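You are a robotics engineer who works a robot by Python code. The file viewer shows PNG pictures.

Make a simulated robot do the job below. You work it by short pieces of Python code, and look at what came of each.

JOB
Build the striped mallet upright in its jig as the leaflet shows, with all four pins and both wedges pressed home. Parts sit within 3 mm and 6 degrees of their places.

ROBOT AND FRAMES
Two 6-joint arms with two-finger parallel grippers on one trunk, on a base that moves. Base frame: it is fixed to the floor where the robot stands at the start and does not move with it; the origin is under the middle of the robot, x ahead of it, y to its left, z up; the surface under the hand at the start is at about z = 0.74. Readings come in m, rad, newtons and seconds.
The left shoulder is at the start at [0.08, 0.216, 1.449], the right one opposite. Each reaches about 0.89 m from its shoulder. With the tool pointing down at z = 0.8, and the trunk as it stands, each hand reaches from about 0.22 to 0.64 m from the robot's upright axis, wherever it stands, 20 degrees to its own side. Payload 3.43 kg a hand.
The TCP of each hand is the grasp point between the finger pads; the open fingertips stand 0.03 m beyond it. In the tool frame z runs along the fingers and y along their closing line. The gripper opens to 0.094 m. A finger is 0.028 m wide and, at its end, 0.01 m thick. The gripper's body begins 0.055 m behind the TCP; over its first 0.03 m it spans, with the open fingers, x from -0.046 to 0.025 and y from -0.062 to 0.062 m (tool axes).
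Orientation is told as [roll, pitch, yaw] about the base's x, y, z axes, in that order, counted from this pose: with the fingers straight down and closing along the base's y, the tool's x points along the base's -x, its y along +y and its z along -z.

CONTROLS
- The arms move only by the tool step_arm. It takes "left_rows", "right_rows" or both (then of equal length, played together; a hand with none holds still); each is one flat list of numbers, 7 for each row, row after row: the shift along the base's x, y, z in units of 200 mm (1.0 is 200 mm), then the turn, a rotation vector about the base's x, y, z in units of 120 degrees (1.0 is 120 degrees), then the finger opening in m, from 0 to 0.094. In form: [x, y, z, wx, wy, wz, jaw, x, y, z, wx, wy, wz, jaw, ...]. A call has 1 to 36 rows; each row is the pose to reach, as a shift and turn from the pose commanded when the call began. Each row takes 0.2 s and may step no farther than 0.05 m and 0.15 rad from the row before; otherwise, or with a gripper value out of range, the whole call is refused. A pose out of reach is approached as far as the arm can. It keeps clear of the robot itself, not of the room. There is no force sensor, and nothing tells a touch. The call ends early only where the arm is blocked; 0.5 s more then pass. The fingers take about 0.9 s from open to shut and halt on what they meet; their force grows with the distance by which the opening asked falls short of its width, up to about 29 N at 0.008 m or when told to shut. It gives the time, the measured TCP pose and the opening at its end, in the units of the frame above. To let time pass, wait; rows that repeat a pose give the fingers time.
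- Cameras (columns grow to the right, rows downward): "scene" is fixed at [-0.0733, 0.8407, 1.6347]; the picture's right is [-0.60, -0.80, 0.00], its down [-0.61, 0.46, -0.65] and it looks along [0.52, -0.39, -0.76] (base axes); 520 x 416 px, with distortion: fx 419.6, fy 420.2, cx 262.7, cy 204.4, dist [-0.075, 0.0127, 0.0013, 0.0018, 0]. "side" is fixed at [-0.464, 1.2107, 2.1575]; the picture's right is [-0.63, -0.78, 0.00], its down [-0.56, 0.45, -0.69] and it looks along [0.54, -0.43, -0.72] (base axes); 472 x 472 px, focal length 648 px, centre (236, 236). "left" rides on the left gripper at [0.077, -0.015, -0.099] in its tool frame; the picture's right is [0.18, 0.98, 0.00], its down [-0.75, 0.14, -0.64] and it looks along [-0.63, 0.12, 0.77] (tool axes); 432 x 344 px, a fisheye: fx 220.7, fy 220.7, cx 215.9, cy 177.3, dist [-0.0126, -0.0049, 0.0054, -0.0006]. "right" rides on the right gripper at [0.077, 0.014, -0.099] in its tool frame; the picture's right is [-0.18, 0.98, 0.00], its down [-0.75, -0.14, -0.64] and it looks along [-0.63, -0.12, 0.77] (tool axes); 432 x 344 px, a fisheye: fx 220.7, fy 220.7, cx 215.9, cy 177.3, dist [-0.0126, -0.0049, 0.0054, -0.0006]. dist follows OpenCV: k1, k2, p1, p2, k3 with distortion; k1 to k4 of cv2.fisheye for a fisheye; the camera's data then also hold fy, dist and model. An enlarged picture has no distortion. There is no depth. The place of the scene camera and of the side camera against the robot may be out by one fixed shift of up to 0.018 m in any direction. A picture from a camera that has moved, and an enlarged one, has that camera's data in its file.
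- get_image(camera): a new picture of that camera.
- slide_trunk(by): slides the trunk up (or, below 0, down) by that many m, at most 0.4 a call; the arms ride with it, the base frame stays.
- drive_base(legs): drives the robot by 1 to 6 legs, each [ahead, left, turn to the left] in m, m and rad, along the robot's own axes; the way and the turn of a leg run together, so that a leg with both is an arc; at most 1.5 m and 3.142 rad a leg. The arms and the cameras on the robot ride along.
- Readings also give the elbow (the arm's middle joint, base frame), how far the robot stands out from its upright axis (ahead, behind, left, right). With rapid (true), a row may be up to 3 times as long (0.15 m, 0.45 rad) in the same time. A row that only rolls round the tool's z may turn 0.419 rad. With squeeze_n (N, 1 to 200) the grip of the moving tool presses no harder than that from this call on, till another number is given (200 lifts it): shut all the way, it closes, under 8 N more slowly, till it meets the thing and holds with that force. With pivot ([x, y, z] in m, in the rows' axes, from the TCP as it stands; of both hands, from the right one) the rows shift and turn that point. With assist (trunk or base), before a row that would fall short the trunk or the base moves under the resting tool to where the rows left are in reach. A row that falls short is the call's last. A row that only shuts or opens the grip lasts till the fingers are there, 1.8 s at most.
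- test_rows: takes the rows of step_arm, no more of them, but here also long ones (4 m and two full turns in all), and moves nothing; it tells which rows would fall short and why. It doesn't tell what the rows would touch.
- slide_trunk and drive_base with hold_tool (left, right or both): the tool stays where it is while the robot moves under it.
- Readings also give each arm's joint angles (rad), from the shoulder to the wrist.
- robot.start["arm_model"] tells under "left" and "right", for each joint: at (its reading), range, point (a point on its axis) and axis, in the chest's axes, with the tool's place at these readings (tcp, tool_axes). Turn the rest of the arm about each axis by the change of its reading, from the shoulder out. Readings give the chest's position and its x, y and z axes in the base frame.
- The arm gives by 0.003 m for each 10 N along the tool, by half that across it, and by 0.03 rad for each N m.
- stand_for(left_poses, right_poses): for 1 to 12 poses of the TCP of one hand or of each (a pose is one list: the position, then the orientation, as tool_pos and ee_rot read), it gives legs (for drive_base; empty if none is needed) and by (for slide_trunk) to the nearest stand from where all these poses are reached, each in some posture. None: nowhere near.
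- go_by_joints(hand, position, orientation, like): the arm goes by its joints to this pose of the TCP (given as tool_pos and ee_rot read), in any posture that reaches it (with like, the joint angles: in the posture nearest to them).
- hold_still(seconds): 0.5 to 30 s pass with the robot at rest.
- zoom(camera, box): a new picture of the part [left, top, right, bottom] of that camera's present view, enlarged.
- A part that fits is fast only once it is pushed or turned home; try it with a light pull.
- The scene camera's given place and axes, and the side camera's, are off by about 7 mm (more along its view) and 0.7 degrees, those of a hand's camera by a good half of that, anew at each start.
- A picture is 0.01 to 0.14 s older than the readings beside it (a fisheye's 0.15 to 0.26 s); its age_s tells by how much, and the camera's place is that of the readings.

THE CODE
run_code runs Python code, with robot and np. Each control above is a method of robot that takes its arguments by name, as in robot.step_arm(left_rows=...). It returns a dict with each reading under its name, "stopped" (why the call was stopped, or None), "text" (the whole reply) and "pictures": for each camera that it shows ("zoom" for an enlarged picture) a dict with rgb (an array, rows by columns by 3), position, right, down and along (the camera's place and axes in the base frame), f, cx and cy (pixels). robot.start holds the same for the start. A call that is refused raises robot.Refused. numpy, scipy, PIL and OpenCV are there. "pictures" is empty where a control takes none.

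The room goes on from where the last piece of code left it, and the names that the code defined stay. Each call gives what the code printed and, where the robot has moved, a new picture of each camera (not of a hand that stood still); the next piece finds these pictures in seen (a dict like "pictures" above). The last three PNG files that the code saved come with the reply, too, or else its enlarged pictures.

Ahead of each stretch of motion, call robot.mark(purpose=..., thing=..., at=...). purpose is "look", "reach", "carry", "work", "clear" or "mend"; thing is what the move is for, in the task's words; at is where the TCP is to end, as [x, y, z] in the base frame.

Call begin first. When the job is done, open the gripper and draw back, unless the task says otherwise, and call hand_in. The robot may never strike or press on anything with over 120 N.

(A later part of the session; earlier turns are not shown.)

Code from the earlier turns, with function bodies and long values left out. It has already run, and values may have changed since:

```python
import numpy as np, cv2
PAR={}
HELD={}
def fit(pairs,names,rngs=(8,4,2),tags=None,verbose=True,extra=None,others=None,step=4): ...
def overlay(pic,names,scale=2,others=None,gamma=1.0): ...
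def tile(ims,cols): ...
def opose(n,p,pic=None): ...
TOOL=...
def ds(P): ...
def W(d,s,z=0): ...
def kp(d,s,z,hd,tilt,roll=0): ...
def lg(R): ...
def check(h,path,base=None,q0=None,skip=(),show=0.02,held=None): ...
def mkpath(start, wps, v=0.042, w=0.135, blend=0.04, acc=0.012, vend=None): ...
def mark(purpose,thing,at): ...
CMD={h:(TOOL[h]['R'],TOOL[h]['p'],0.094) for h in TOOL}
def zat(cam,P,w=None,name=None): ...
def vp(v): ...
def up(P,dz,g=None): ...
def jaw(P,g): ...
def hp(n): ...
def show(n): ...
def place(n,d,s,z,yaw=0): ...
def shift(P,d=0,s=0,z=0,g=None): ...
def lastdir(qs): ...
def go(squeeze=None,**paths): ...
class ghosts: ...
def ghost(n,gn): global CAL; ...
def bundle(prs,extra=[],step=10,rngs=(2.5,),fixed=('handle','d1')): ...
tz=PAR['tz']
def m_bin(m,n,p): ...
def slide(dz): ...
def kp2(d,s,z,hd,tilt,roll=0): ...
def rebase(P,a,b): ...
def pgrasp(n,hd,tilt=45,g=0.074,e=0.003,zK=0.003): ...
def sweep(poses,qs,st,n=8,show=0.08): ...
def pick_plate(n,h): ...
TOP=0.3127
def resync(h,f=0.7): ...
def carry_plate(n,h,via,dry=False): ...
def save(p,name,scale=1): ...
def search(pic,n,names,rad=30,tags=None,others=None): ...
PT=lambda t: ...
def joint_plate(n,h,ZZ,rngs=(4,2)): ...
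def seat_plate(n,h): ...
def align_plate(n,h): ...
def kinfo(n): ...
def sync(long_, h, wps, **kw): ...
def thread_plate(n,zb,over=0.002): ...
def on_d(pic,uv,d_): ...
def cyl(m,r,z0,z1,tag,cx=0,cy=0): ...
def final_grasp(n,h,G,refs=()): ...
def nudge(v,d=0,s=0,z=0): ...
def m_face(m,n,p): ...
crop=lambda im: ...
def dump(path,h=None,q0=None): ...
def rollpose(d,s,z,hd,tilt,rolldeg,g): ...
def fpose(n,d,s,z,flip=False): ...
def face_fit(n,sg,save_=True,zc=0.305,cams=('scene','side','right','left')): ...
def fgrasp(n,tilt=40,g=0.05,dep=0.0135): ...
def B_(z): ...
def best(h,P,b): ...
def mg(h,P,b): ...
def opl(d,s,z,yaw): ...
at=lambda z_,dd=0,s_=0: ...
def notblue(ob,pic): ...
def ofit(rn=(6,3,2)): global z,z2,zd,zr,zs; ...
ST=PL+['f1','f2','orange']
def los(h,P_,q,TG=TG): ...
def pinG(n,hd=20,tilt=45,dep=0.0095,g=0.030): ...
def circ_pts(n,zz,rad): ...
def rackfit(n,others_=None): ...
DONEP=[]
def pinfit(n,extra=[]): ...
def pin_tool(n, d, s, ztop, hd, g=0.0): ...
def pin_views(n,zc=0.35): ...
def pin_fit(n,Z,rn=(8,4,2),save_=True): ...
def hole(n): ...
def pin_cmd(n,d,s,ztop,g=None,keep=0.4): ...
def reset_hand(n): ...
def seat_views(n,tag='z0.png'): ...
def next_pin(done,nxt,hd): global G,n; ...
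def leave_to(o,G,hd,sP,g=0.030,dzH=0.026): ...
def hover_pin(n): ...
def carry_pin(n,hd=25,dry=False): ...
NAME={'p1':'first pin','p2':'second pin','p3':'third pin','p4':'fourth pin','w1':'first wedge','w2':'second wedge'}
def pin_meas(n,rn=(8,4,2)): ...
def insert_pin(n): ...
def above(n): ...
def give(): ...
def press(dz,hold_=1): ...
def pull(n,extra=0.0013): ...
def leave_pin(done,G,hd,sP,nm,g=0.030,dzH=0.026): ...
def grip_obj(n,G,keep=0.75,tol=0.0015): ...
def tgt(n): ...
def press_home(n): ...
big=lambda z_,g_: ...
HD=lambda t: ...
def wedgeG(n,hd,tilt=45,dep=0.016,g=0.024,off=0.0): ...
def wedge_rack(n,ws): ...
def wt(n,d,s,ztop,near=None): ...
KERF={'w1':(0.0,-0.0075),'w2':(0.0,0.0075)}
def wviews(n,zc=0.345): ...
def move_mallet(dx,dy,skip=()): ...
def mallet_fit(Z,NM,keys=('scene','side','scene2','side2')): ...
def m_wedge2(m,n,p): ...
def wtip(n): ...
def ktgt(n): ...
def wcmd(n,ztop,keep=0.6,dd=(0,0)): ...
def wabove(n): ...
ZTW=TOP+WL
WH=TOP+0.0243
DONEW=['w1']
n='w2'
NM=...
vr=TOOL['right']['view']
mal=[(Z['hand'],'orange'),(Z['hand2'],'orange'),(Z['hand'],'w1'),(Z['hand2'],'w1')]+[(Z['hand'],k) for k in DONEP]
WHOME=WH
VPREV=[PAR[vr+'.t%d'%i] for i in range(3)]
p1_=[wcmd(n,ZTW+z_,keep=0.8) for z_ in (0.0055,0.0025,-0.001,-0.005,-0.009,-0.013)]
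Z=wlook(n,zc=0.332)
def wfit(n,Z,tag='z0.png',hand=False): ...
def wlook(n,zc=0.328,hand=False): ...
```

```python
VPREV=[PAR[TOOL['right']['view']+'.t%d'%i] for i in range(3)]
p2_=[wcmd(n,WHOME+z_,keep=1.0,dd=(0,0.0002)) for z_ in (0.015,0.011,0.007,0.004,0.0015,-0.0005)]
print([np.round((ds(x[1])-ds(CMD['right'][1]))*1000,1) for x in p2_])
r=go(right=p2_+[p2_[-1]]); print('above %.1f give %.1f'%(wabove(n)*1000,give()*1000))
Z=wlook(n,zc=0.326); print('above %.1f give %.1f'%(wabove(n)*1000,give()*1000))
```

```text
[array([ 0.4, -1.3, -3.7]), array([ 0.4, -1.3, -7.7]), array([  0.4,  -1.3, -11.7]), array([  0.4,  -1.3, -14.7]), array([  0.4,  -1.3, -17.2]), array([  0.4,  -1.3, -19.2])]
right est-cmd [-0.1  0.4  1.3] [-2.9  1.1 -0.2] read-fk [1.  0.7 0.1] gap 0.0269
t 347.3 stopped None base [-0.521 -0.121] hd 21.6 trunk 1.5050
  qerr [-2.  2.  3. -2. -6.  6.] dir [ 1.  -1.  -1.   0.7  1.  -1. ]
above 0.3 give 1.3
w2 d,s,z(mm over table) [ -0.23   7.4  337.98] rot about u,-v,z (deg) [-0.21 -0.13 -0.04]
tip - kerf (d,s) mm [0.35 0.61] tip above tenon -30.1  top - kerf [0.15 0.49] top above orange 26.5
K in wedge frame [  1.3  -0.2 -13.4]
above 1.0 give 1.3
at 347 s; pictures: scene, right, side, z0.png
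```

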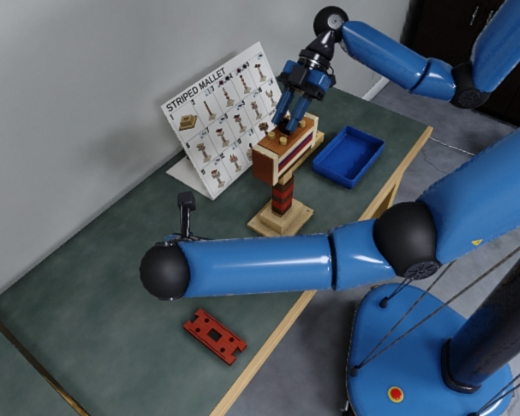

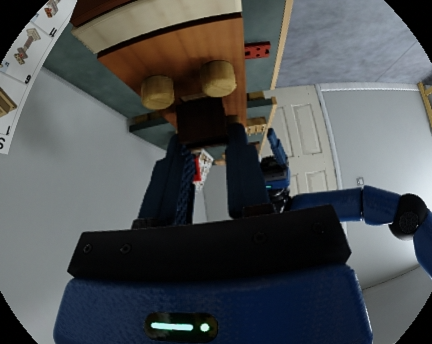

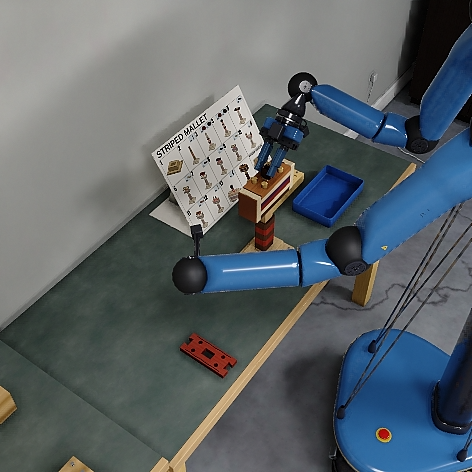

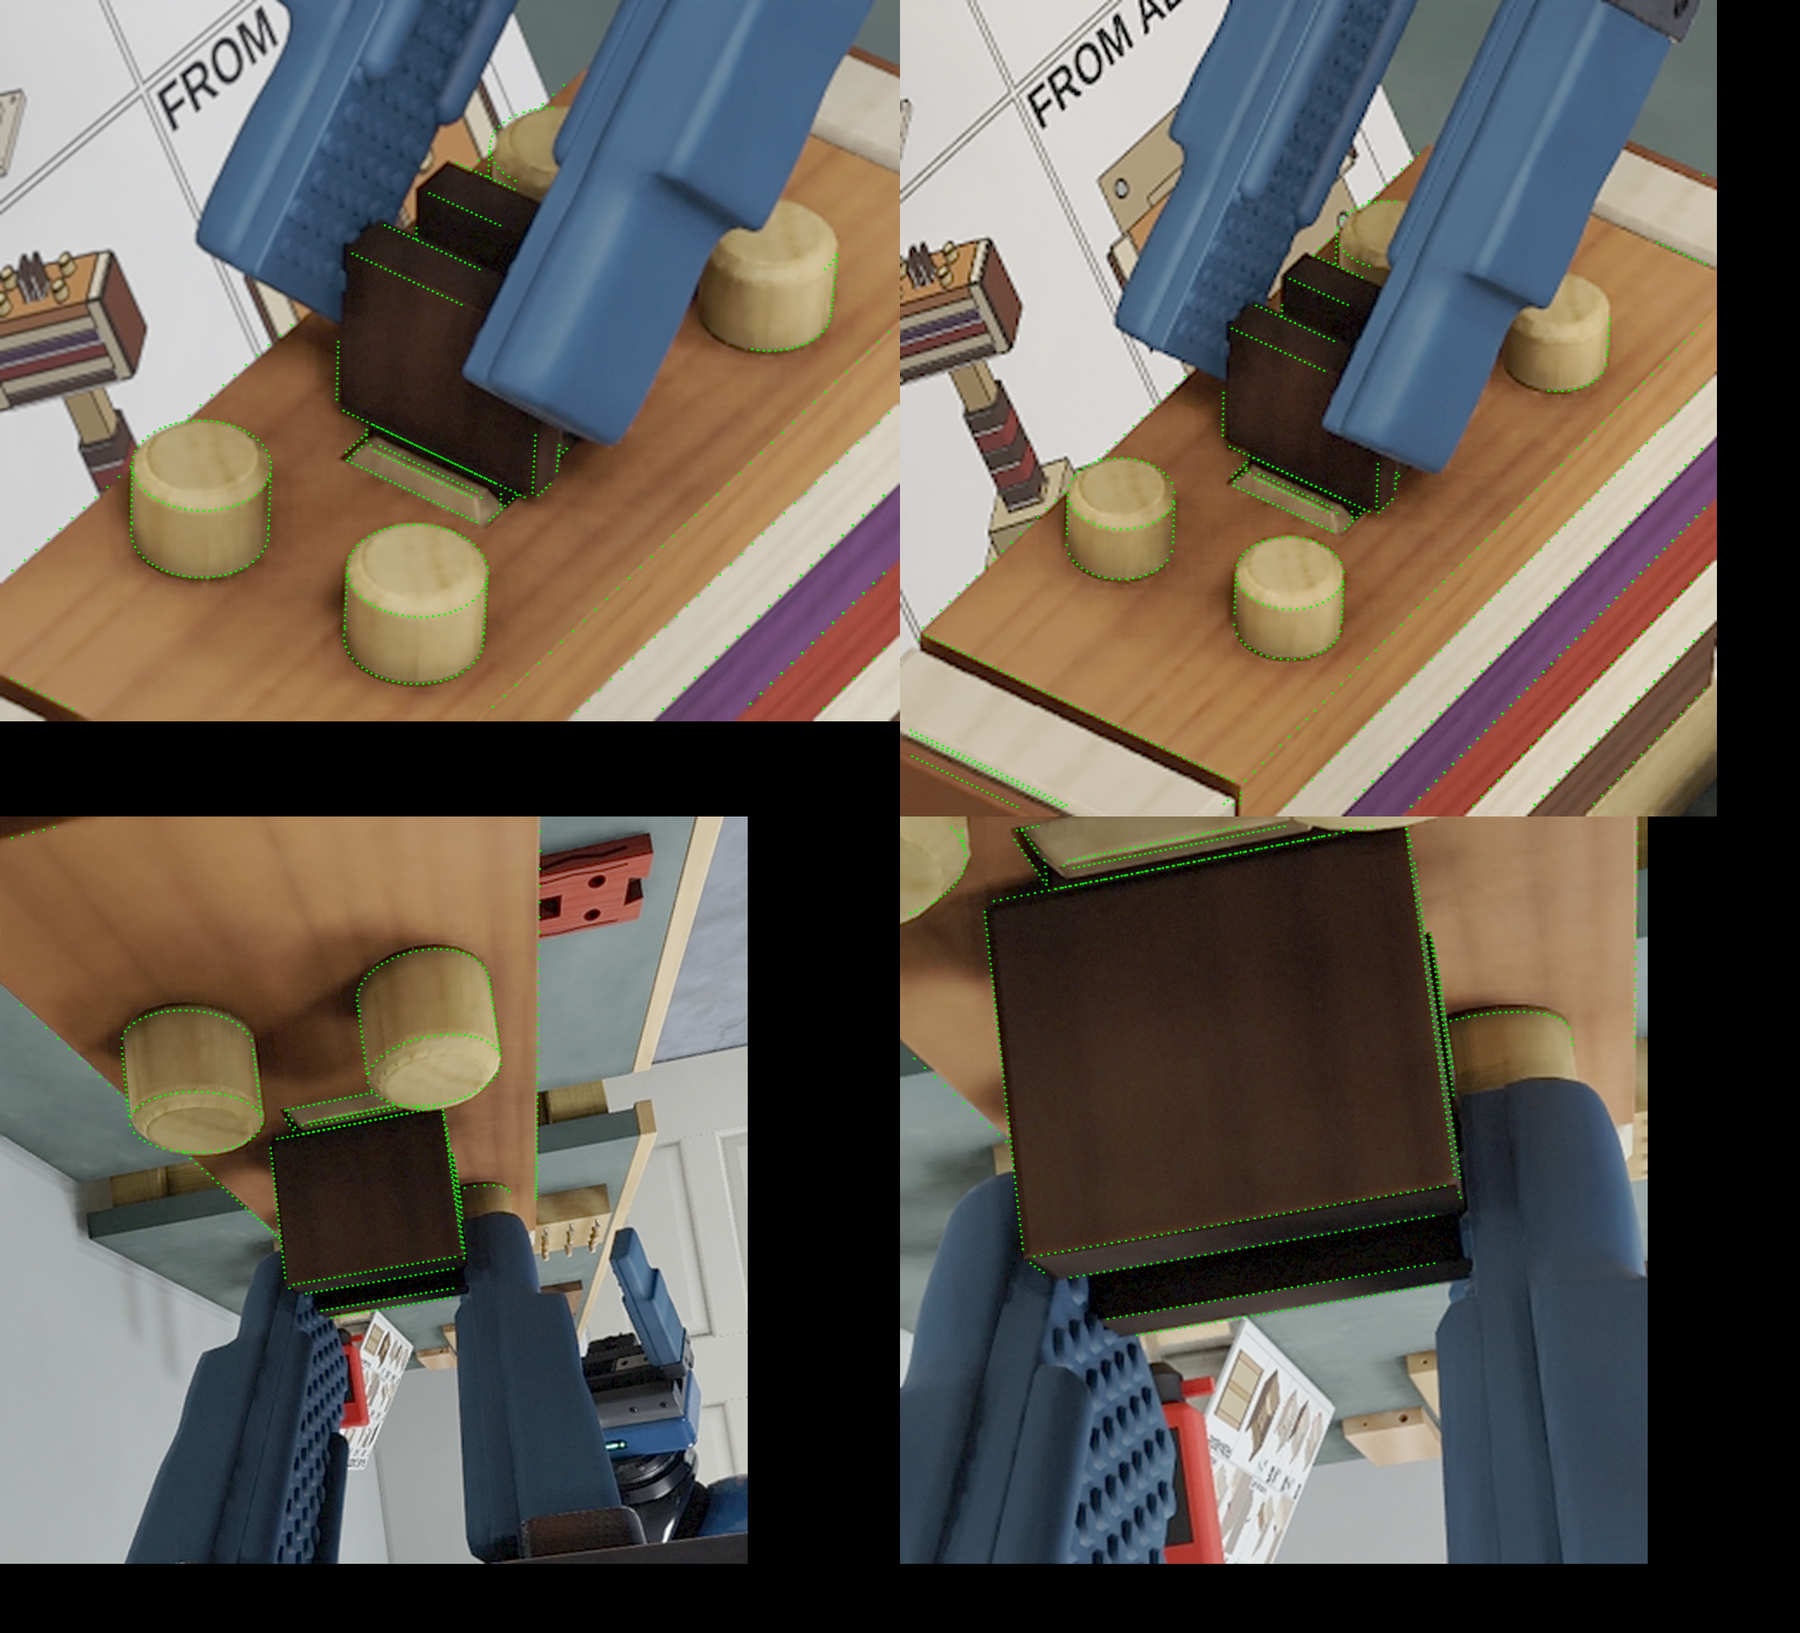

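```python
r=press(0.007,2); print('above %.1f give %.1f'%(wabove(n)*1000,give()*1000))
Z=wlook(n,zc=0.326); print('above %.1f give %.1f'%(wabove(n)*1000,give()*1000))
save(tile([big(Z['sc3'],0.45),big(Z['sd3'],0.45),big(Z['hand2'],0.4),big(zat('scene',W(0,0.0075,tz+0.325),24),0.4)],2),'z1.png')
```

```text
right est-cmd [-0.5  0.2  7.8] [ 1.  -2.7  0.9] read-fk [-1.7 -1.7  1.2] gap 0.0269
t 348.5 stopped None base [-0.521 -0.121] hd 21.6 trunk 1.5050
  qerr [ -2.   6.  16.  -1. -15.  13.] dir [-0.  -1.  -1.  -0.1  1.  -1. ]
above -0.2 give 7.8
w2 d,s,z(mm over table) [ -0.28   7.34 336.79] rot about u,-v,z (deg) [-0.35 -0.06 -0.04]
tip - kerf (d,s) mm [0.45 0.49] tip above tenon -31.3  top - kerf [0.11 0.43] top above orange 25.3
K in wedge frame [  1.3  -0.2 -13.4]
above -0.2 give 7.8
at 348 s; pictures: scene, side, z0.png, z1.png
```

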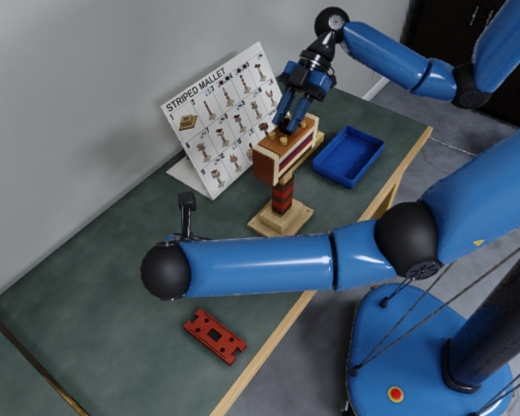

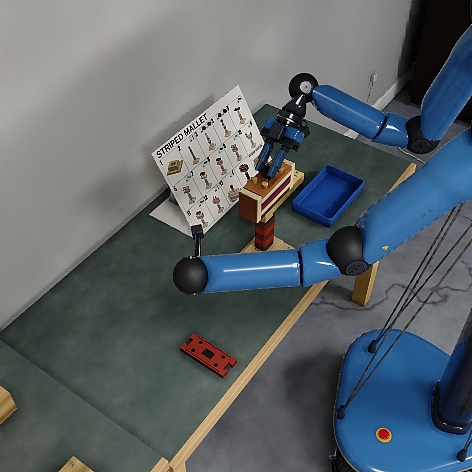

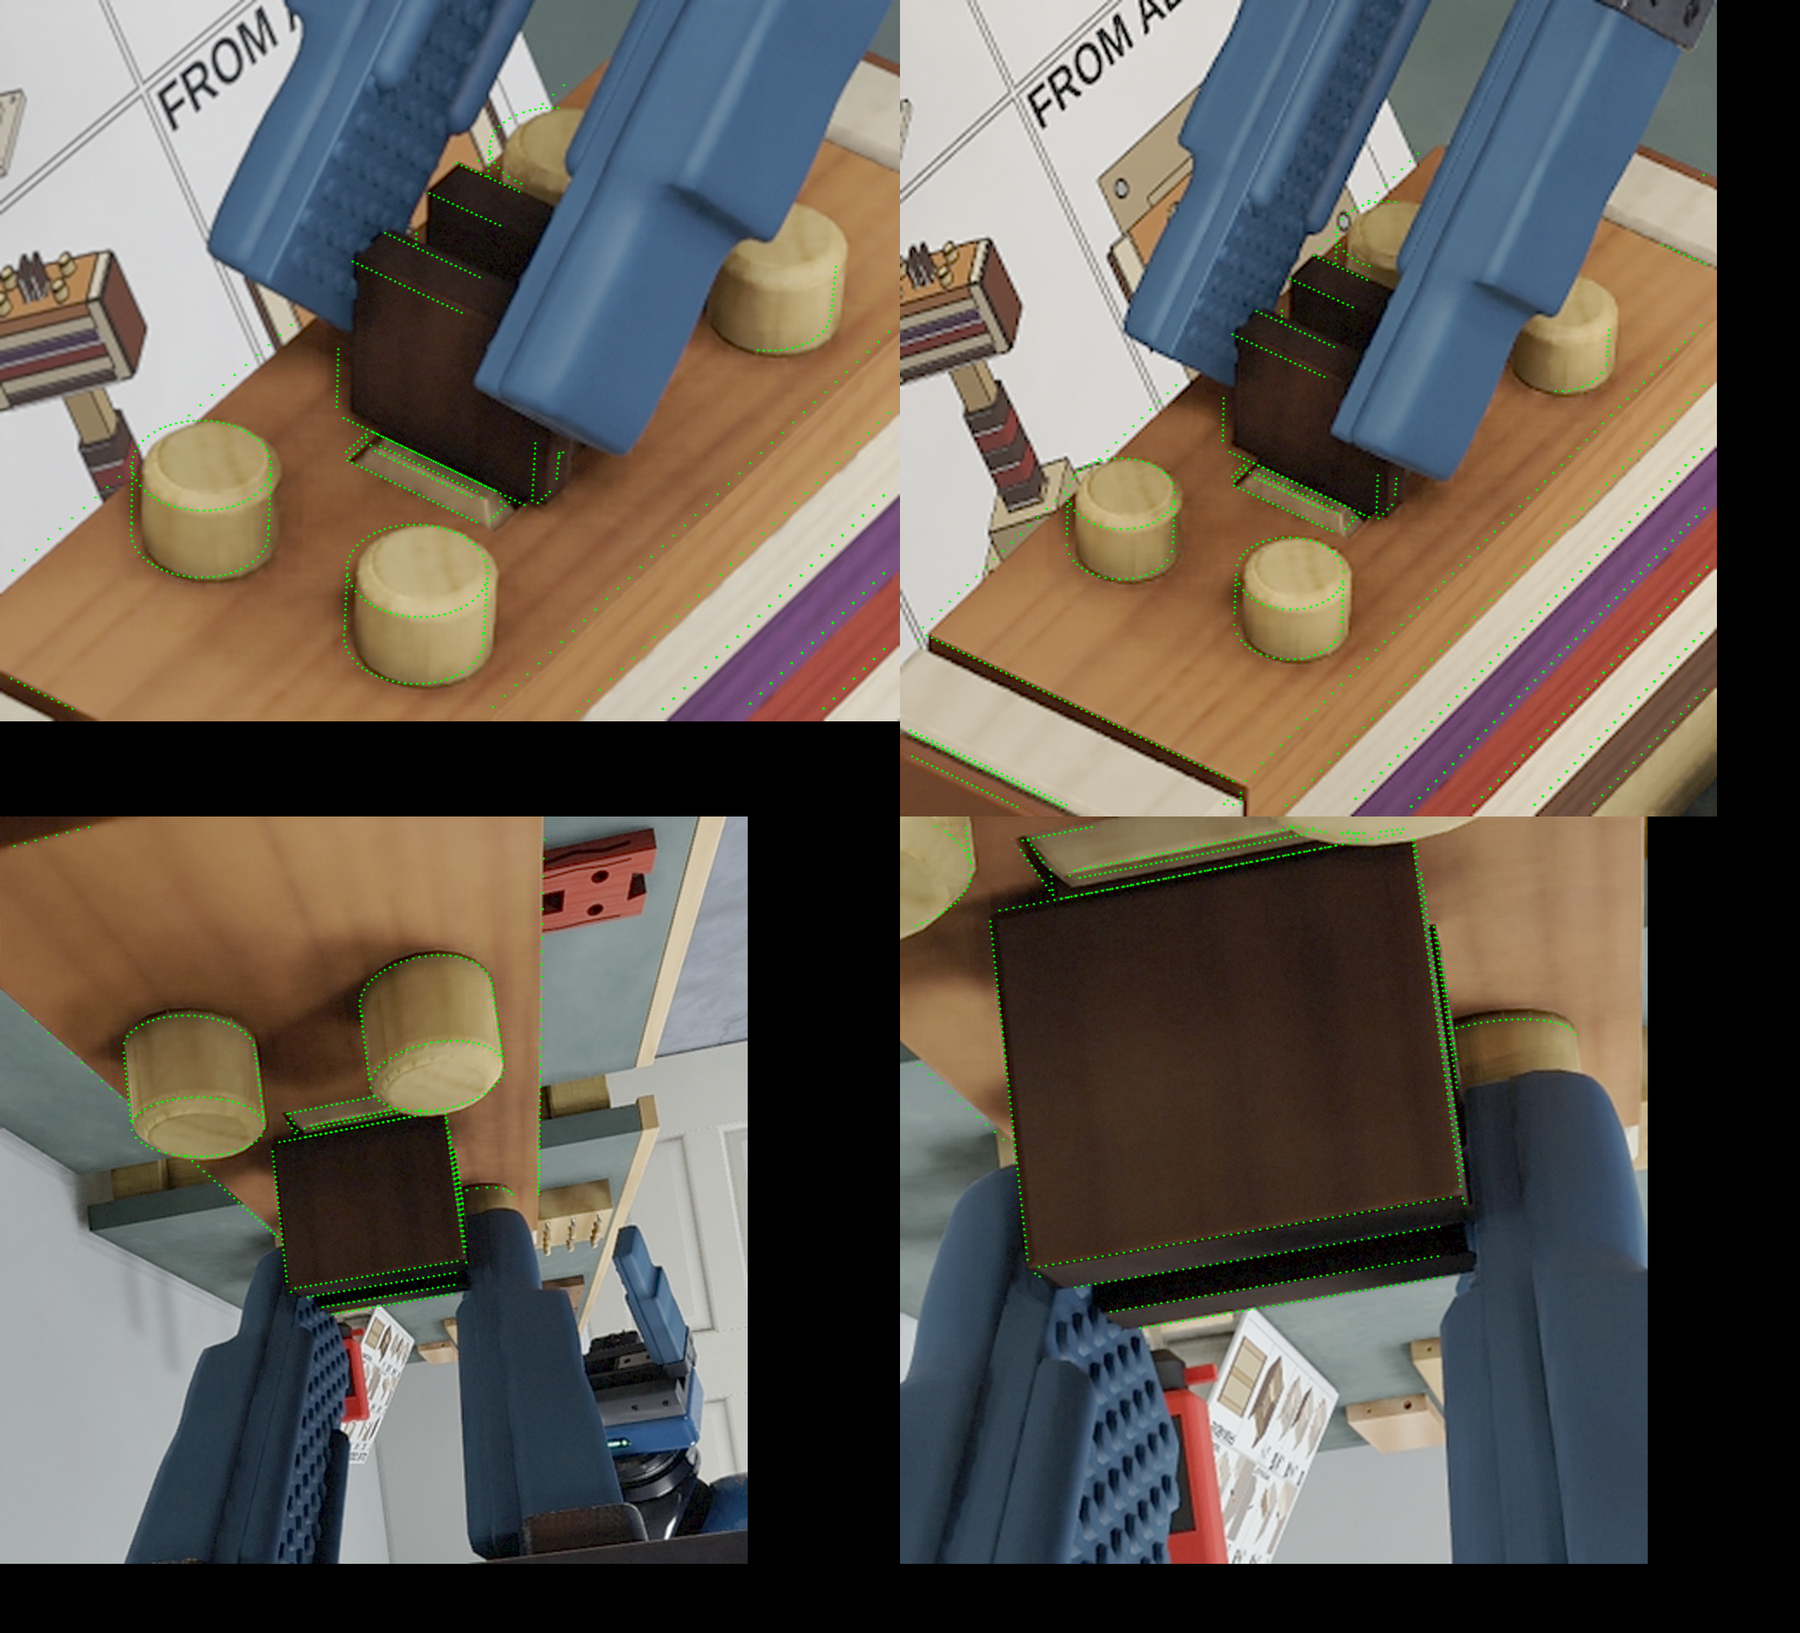

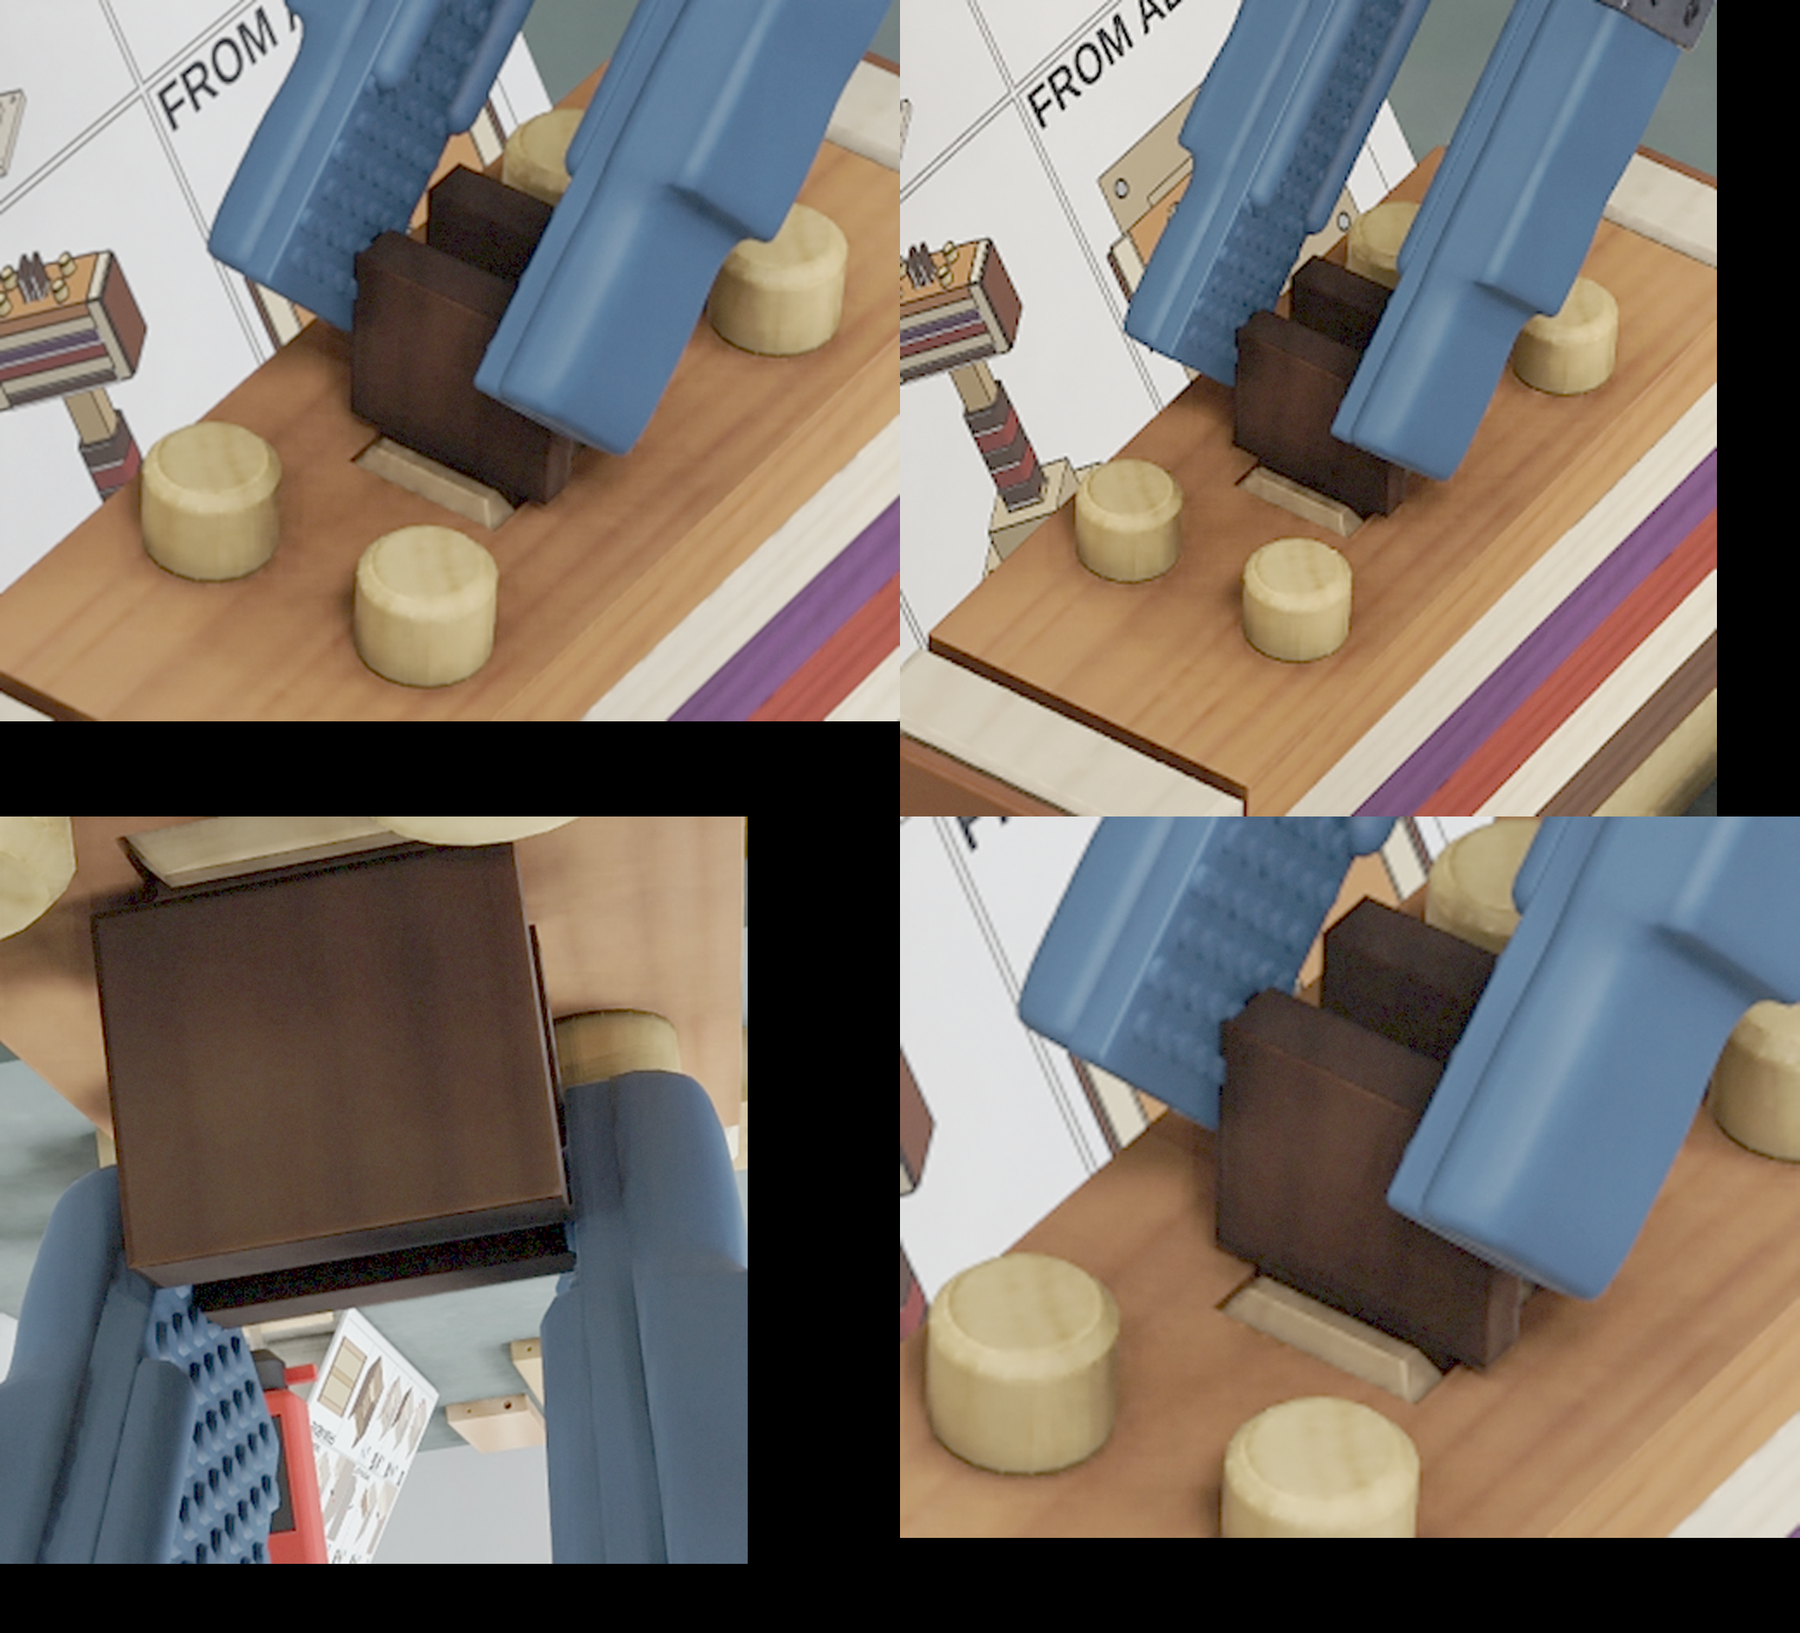

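```python
ZB=Z; c=CMD['right']; dz=give()+0.0048
r=go(right=[up(c,dz*0.4),up(c,dz*0.75),up(c,dz*0.92),up(c,dz),up(c,dz),up(c,dz)]); print('pull %.1f: above %.1f give %.1f'%(dz*1000,wabove(n)*1000,give()*1000))
Z=wlook(n,zc=0.326); print('above %.1f give %.1f'%(wabove(n)*1000,give()*1000))
save(tile([big(Z['sc3'],0.45),big(Z['sd3'],0.45),big(Z['hand2'],0.4),big(zat('scene',W(0,0.0075,tz+0.325),24),0.4)],2),'z1.png')
```

```text
right est-cmd [-0.8 -0.2 -3.3] [-6.8  0.1 -0.4] read-fk [-0.1  0.4 -0.8] gap 0.0269
t 349.7 stopped None base [-0.521 -0.121] hd 21.6 trunk 1.5050
  qerr [-3. -2. -4. -6.  2. -0.] dir [-0.   1.   1.   0.2 -1.   1. ]
pull 12.6: above 1.3 give -3.3
w2 d,s,z(mm over table) [ -0.27   7.12 338.6 ] rot about u,-v,z (deg) [-0.2   0.01 -0.03]
tip - kerf (d,s) mm [0.31 0.2 ] tip above tenon -29.4  top - kerf [0.12 0.22] top above orange 27.1
K in wedge frame [  1.3  -0.2 -13.4]
above 1.6 give -3.3
at 350 s; pictures: scene, side, z0.png, z1.png
```

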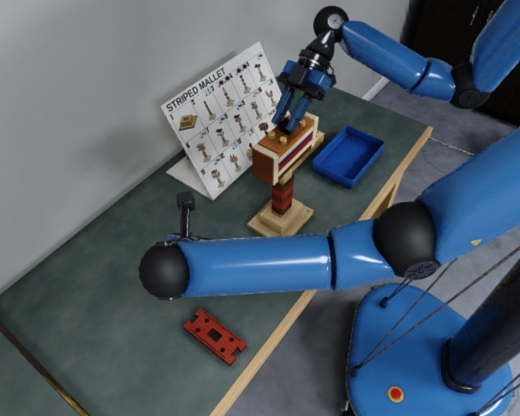

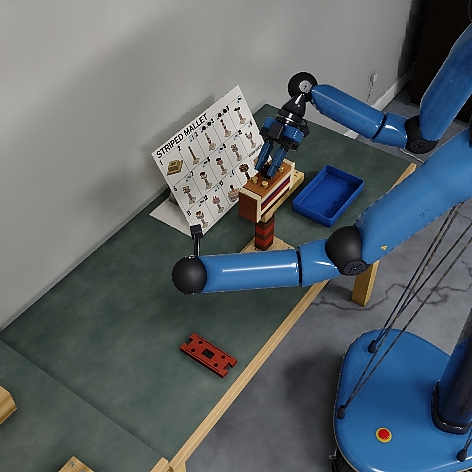

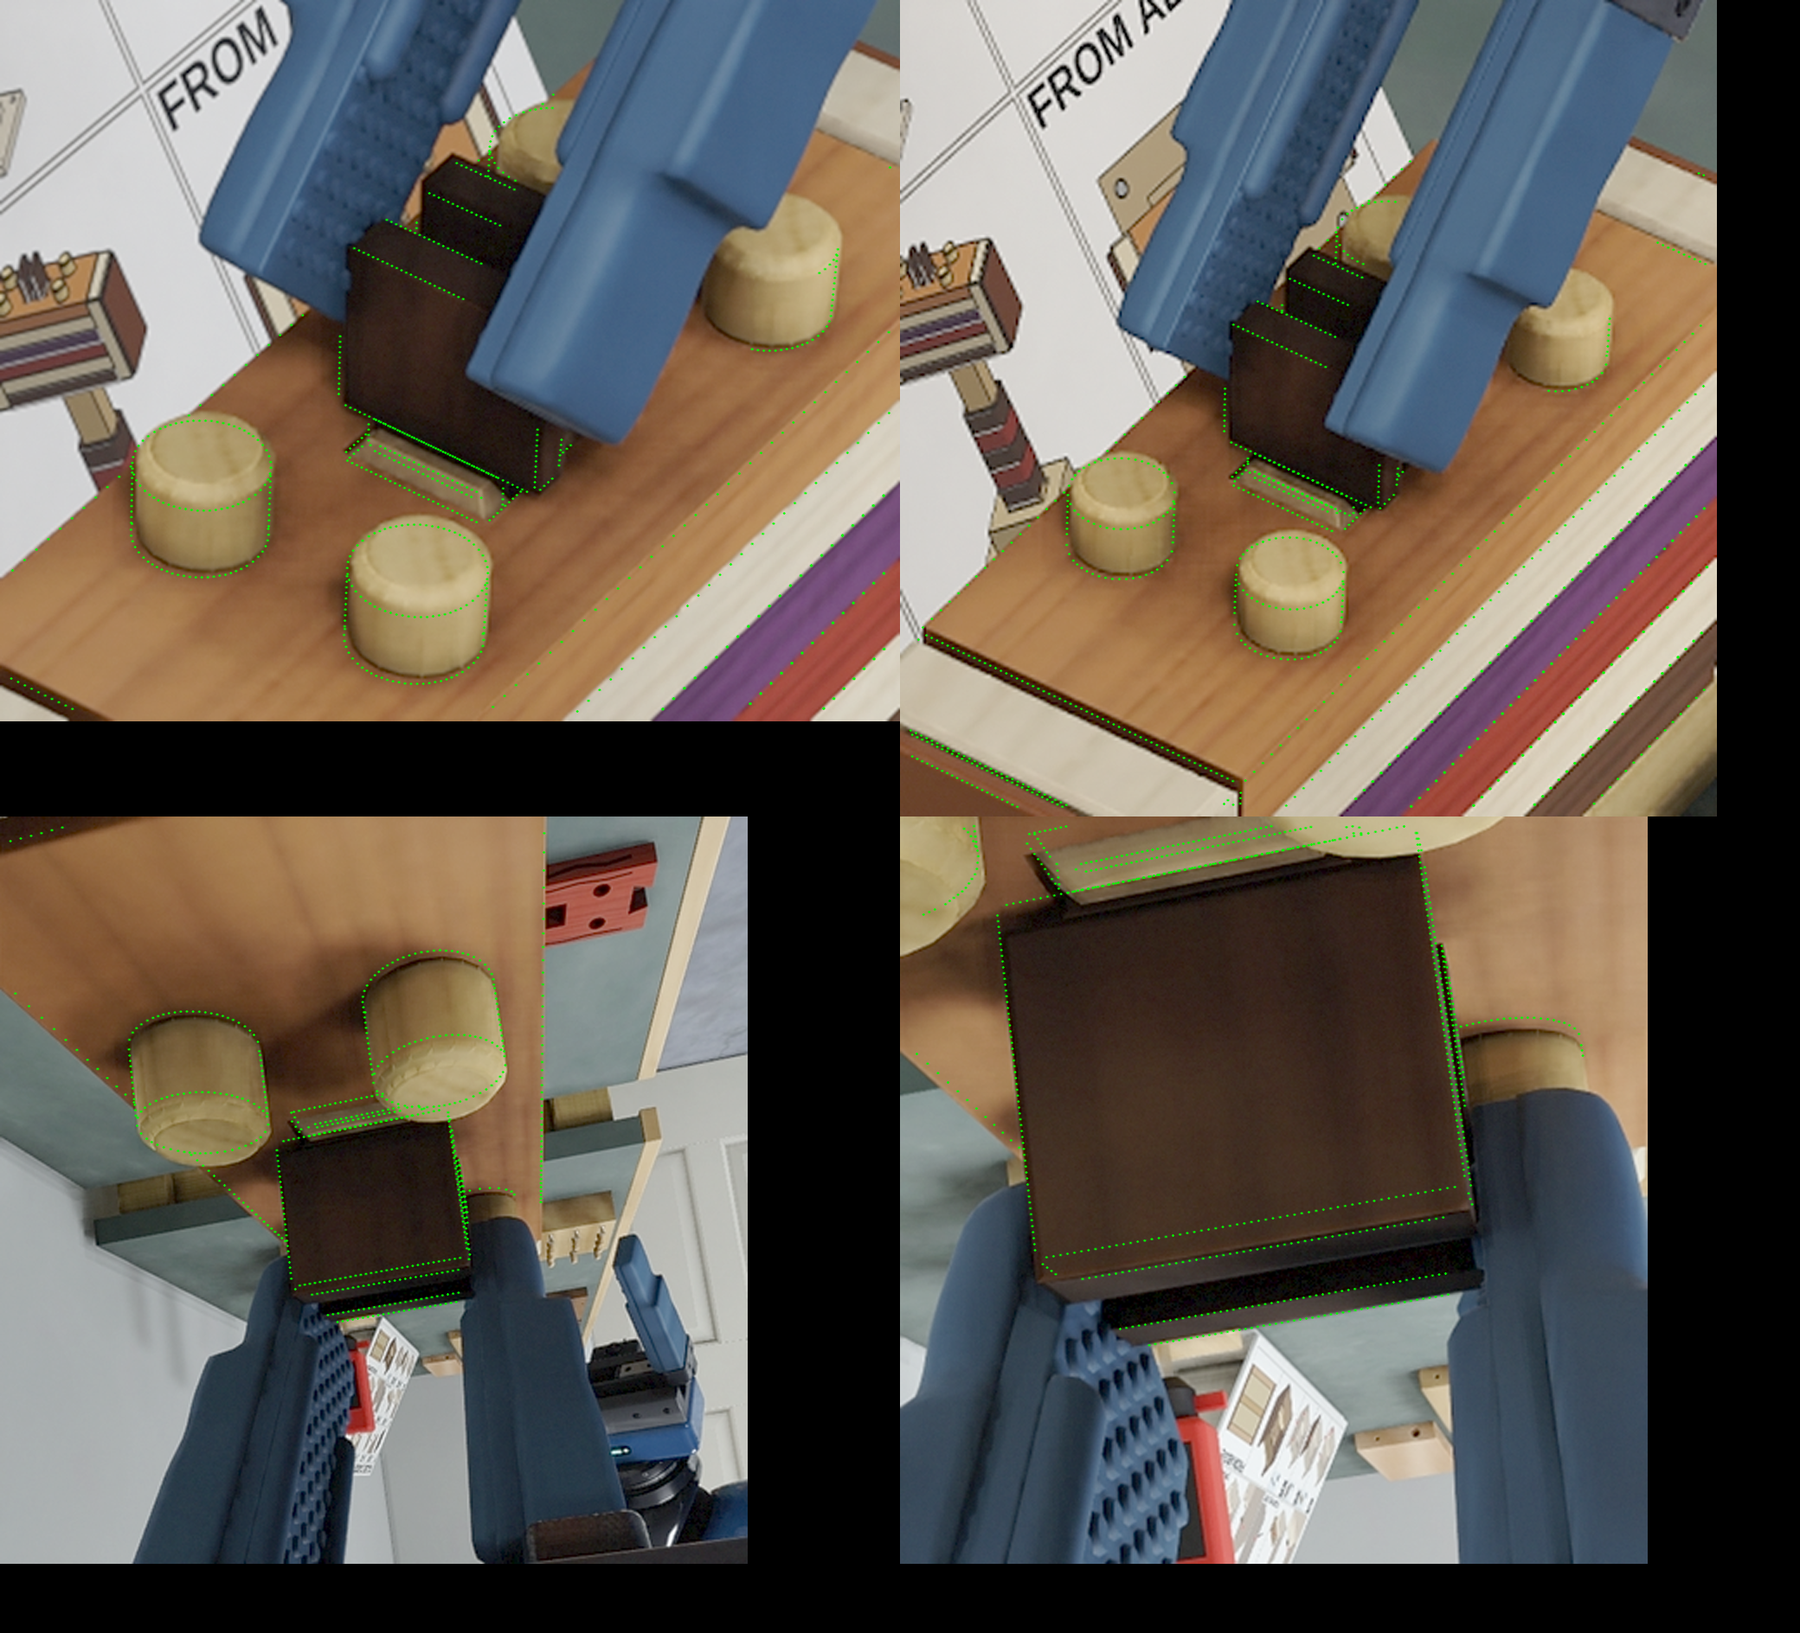

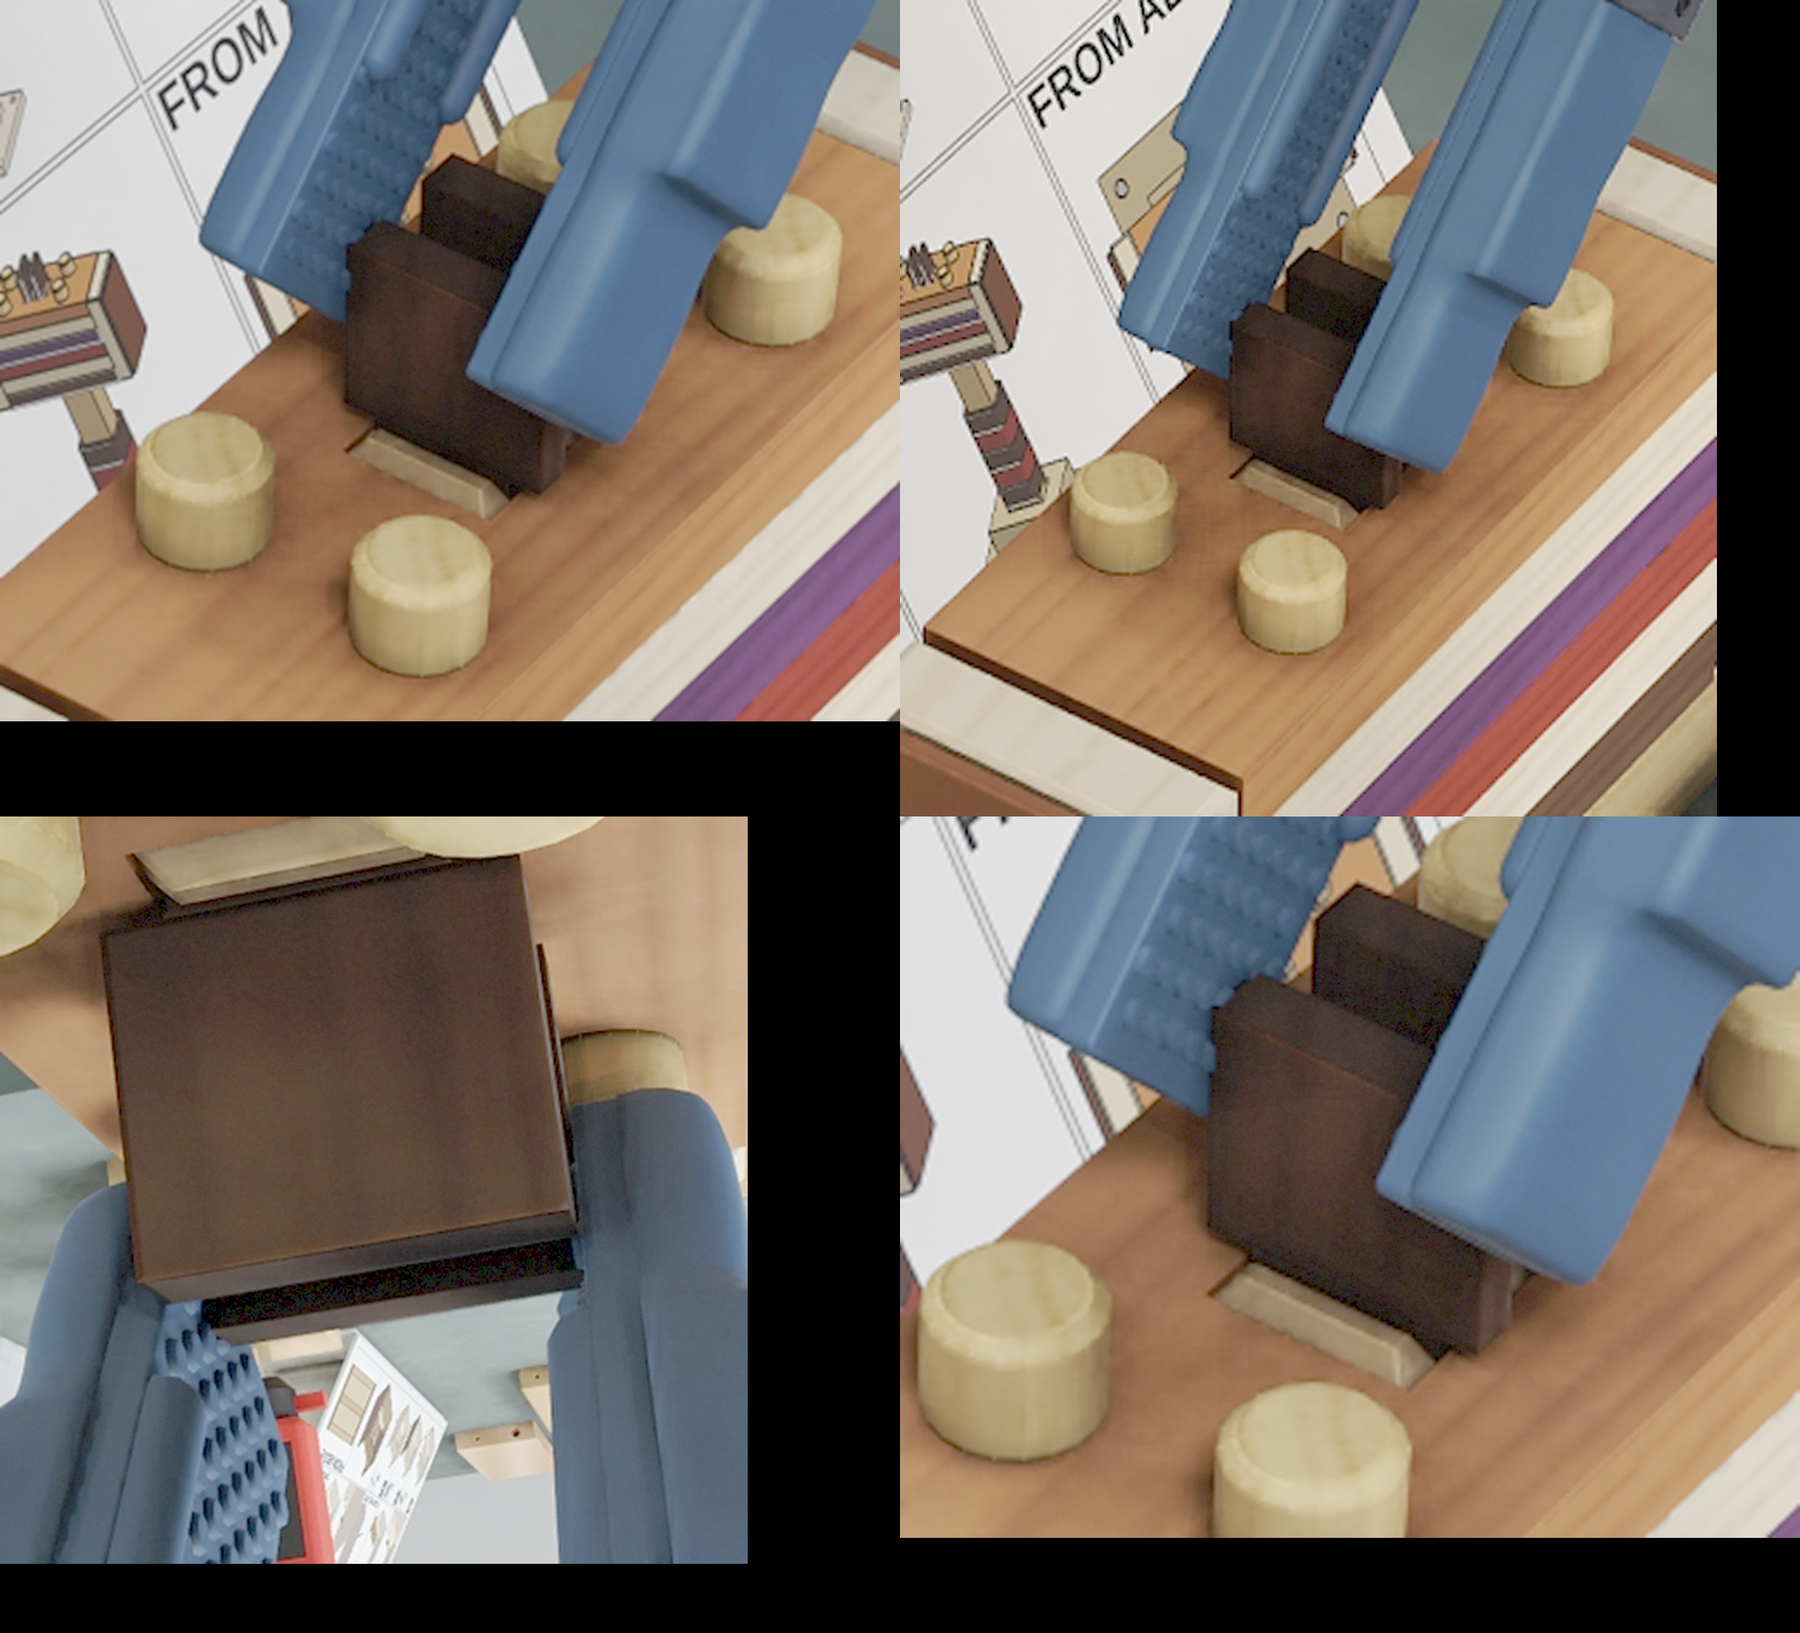

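```python
c=CMD['right']; dn=[up(c,-0.002),up(c,-0.0042),up(c,-0.006),up(c,-0.006),up(c,-0.006)]
HELD.clear(); k_=ktgt('w2'); place('w2',k_[0],k_[1],WH); DONEW=['w1','w2']; WED=[]
o=up(dn[-1],0.0008,0.050); o2=shift(o,s=-0.004,z=0.022)
END=jaw(kp(-0.05,-0.19,tz+0.365,55,45),0.050)
p=[shift(o,s=-0.001,z=0.008),o2]+mkpath(o2,[shift(o,s=-0.03,z=0.042),END],blend=0.03,acc=0.018)
check('right',p,show=0.035); dump(p,'right')
```

```text
right rows 9 unreach [] margin 0.17  dq 0.12 | w2:tip 10@0, w1:tip 11@0, orange:tip 19@0, p3:tip 21@0, p2:tip 21@0, handle2:tip 24@0, p1:tip 32@0, p4:tip 33@0, cream2:tip 33@0
0 [ 0.    -0.004  1.103] hd 90 tilt 45 xz -0.71 0.05 [ 0.01  0.14  0.    1.84  0.73 -1.62 -1.02] 0.39
1 [ 0.    -0.007  1.117] hd 90 tilt 45 xz -0.71 0.05 [ 0.01  0.15  0.    1.88  0.73 -1.65 -1.  ] 0.35
2 [ 0.    -0.019  1.126] hd 90 tilt 45 xz -0.71 0.05 [ 0.04  0.15  0.    1.91  0.74 -1.69 -1.  ] 0.31
3 [-0.005 -0.049  1.137] hd 86 tilt 45 xz -0.71 0.05 [ 0.11  0.11  0.    2.    0.75 -1.73 -0.97] 0.27
4 [-0.017 -0.085  1.137] hd 79 tilt 45 xz -0.71 0.05 [ 0.18  0.01  0.    2.12  0.73 -1.72 -0.91] 0.29
5 [-0.03  -0.121  1.137] hd 71 tilt 45 xz -0.71 0.05 [ 0.26 -0.08  0.    2.23  0.7  -1.7  -0.88] 0.31
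6 [-0.042 -0.157  1.137] hd 64 tilt 45 xz -0.71 0.05 [ 0.36 -0.17  0.    2.31  0.69 -1.68 -0.85] 0.25
7 [-0.052 -0.186  1.137] hd 58 tilt 45 xz -0.71 0.05 [ 0.45 -0.24  0.    2.37  0.68 -1.66 -0.85] 0.19
8 [-0.056 -0.199  1.137] hd 55 tilt 45 xz -0.71 0.05 [ 0.49 -0.27  0.    2.39  0.67 -1.66 -0.85] 0.17
at 350 s; pictures: none, as the robot has not moved
```

```python
END=jaw(kp(-0.015,-0.21,tz+0.365,55,45),0.050)
p=[shift(o,s=-0.001,z=0.008),o2]+mkpath(o2,[shift(o,s=-0.03,z=0.042),END],blend=0.03,acc=0.018)
check('right',p,show=0.02)
r=go(right=dn); print('give %.1f'%(give()*1000))
if give()>0.0 and not r['stopped']:
    mark('clear','second wedge',END[1])
    r=go(right=[o]); r=go(right=p+[p[-1]])
    NM=ST+['handle']+DONEP+DONEW
    F1=dict(sc=zat('scene',W(0,0,tz+0.29),88),sd=zat('side',W(0,0,tz+0.29),84),sc2=zat('scene',W(0,0,tz+0.322),44),sd2=zat('side',W(0,0,tz+0.322),44))
    save(tile([overlay(z_,NM,2,gamma=0.7) for z_ in F1.values()],2),'z0.png')
```

```text
right rows 9 unreach [] margin 0.27  dq 0.11 | w2:tip 10@0, w1:tip 11@0, orange:tip 19@0
right est-cmd [0.2 0.7 1.5] [-4.  -0.4 -0. ] read-fk [ 0.4 -0.1 -1.7] gap 0.0269
t 350.8 stopped None base [-0.521 -0.121] hd 21.6 trunk 1.5050
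  qerr [-3.  4.  3. -4. -7.  7.] dir [-0.  -1.  -1.  -0.1  1.  -1. ]
give 1.5
right est-cmd [ 0.   1.  -0.3] [-0.7  5.9  2.1] read-fk [ 1.5 -0.4 -1.1] gap 0.0496
t 351.6 stopped None base [-0.521 -0.121] hd 21.6 trunk 1.5050
  qerr [-2.  4. -5.  3. -3.  3.] dir [-0.   0.1  0.5  0.  -0.5  0.4]
right est-cmd [ 1.2  0.6 -0.3] [ 0.5 -1.8 -0.9] read-fk [-0.2 -0.3 -1.1] gap 0.0496
t 353.9 stopped None base [-0.521 -0.121] hd 21.6 trunk 1.5050
  qerr [-2.  2. -2. -2.  3.  1.] dir [ 1. -1.  1. -1.  1.  1.]
at 354 s; pictures: scene, right, side, z0.png
```

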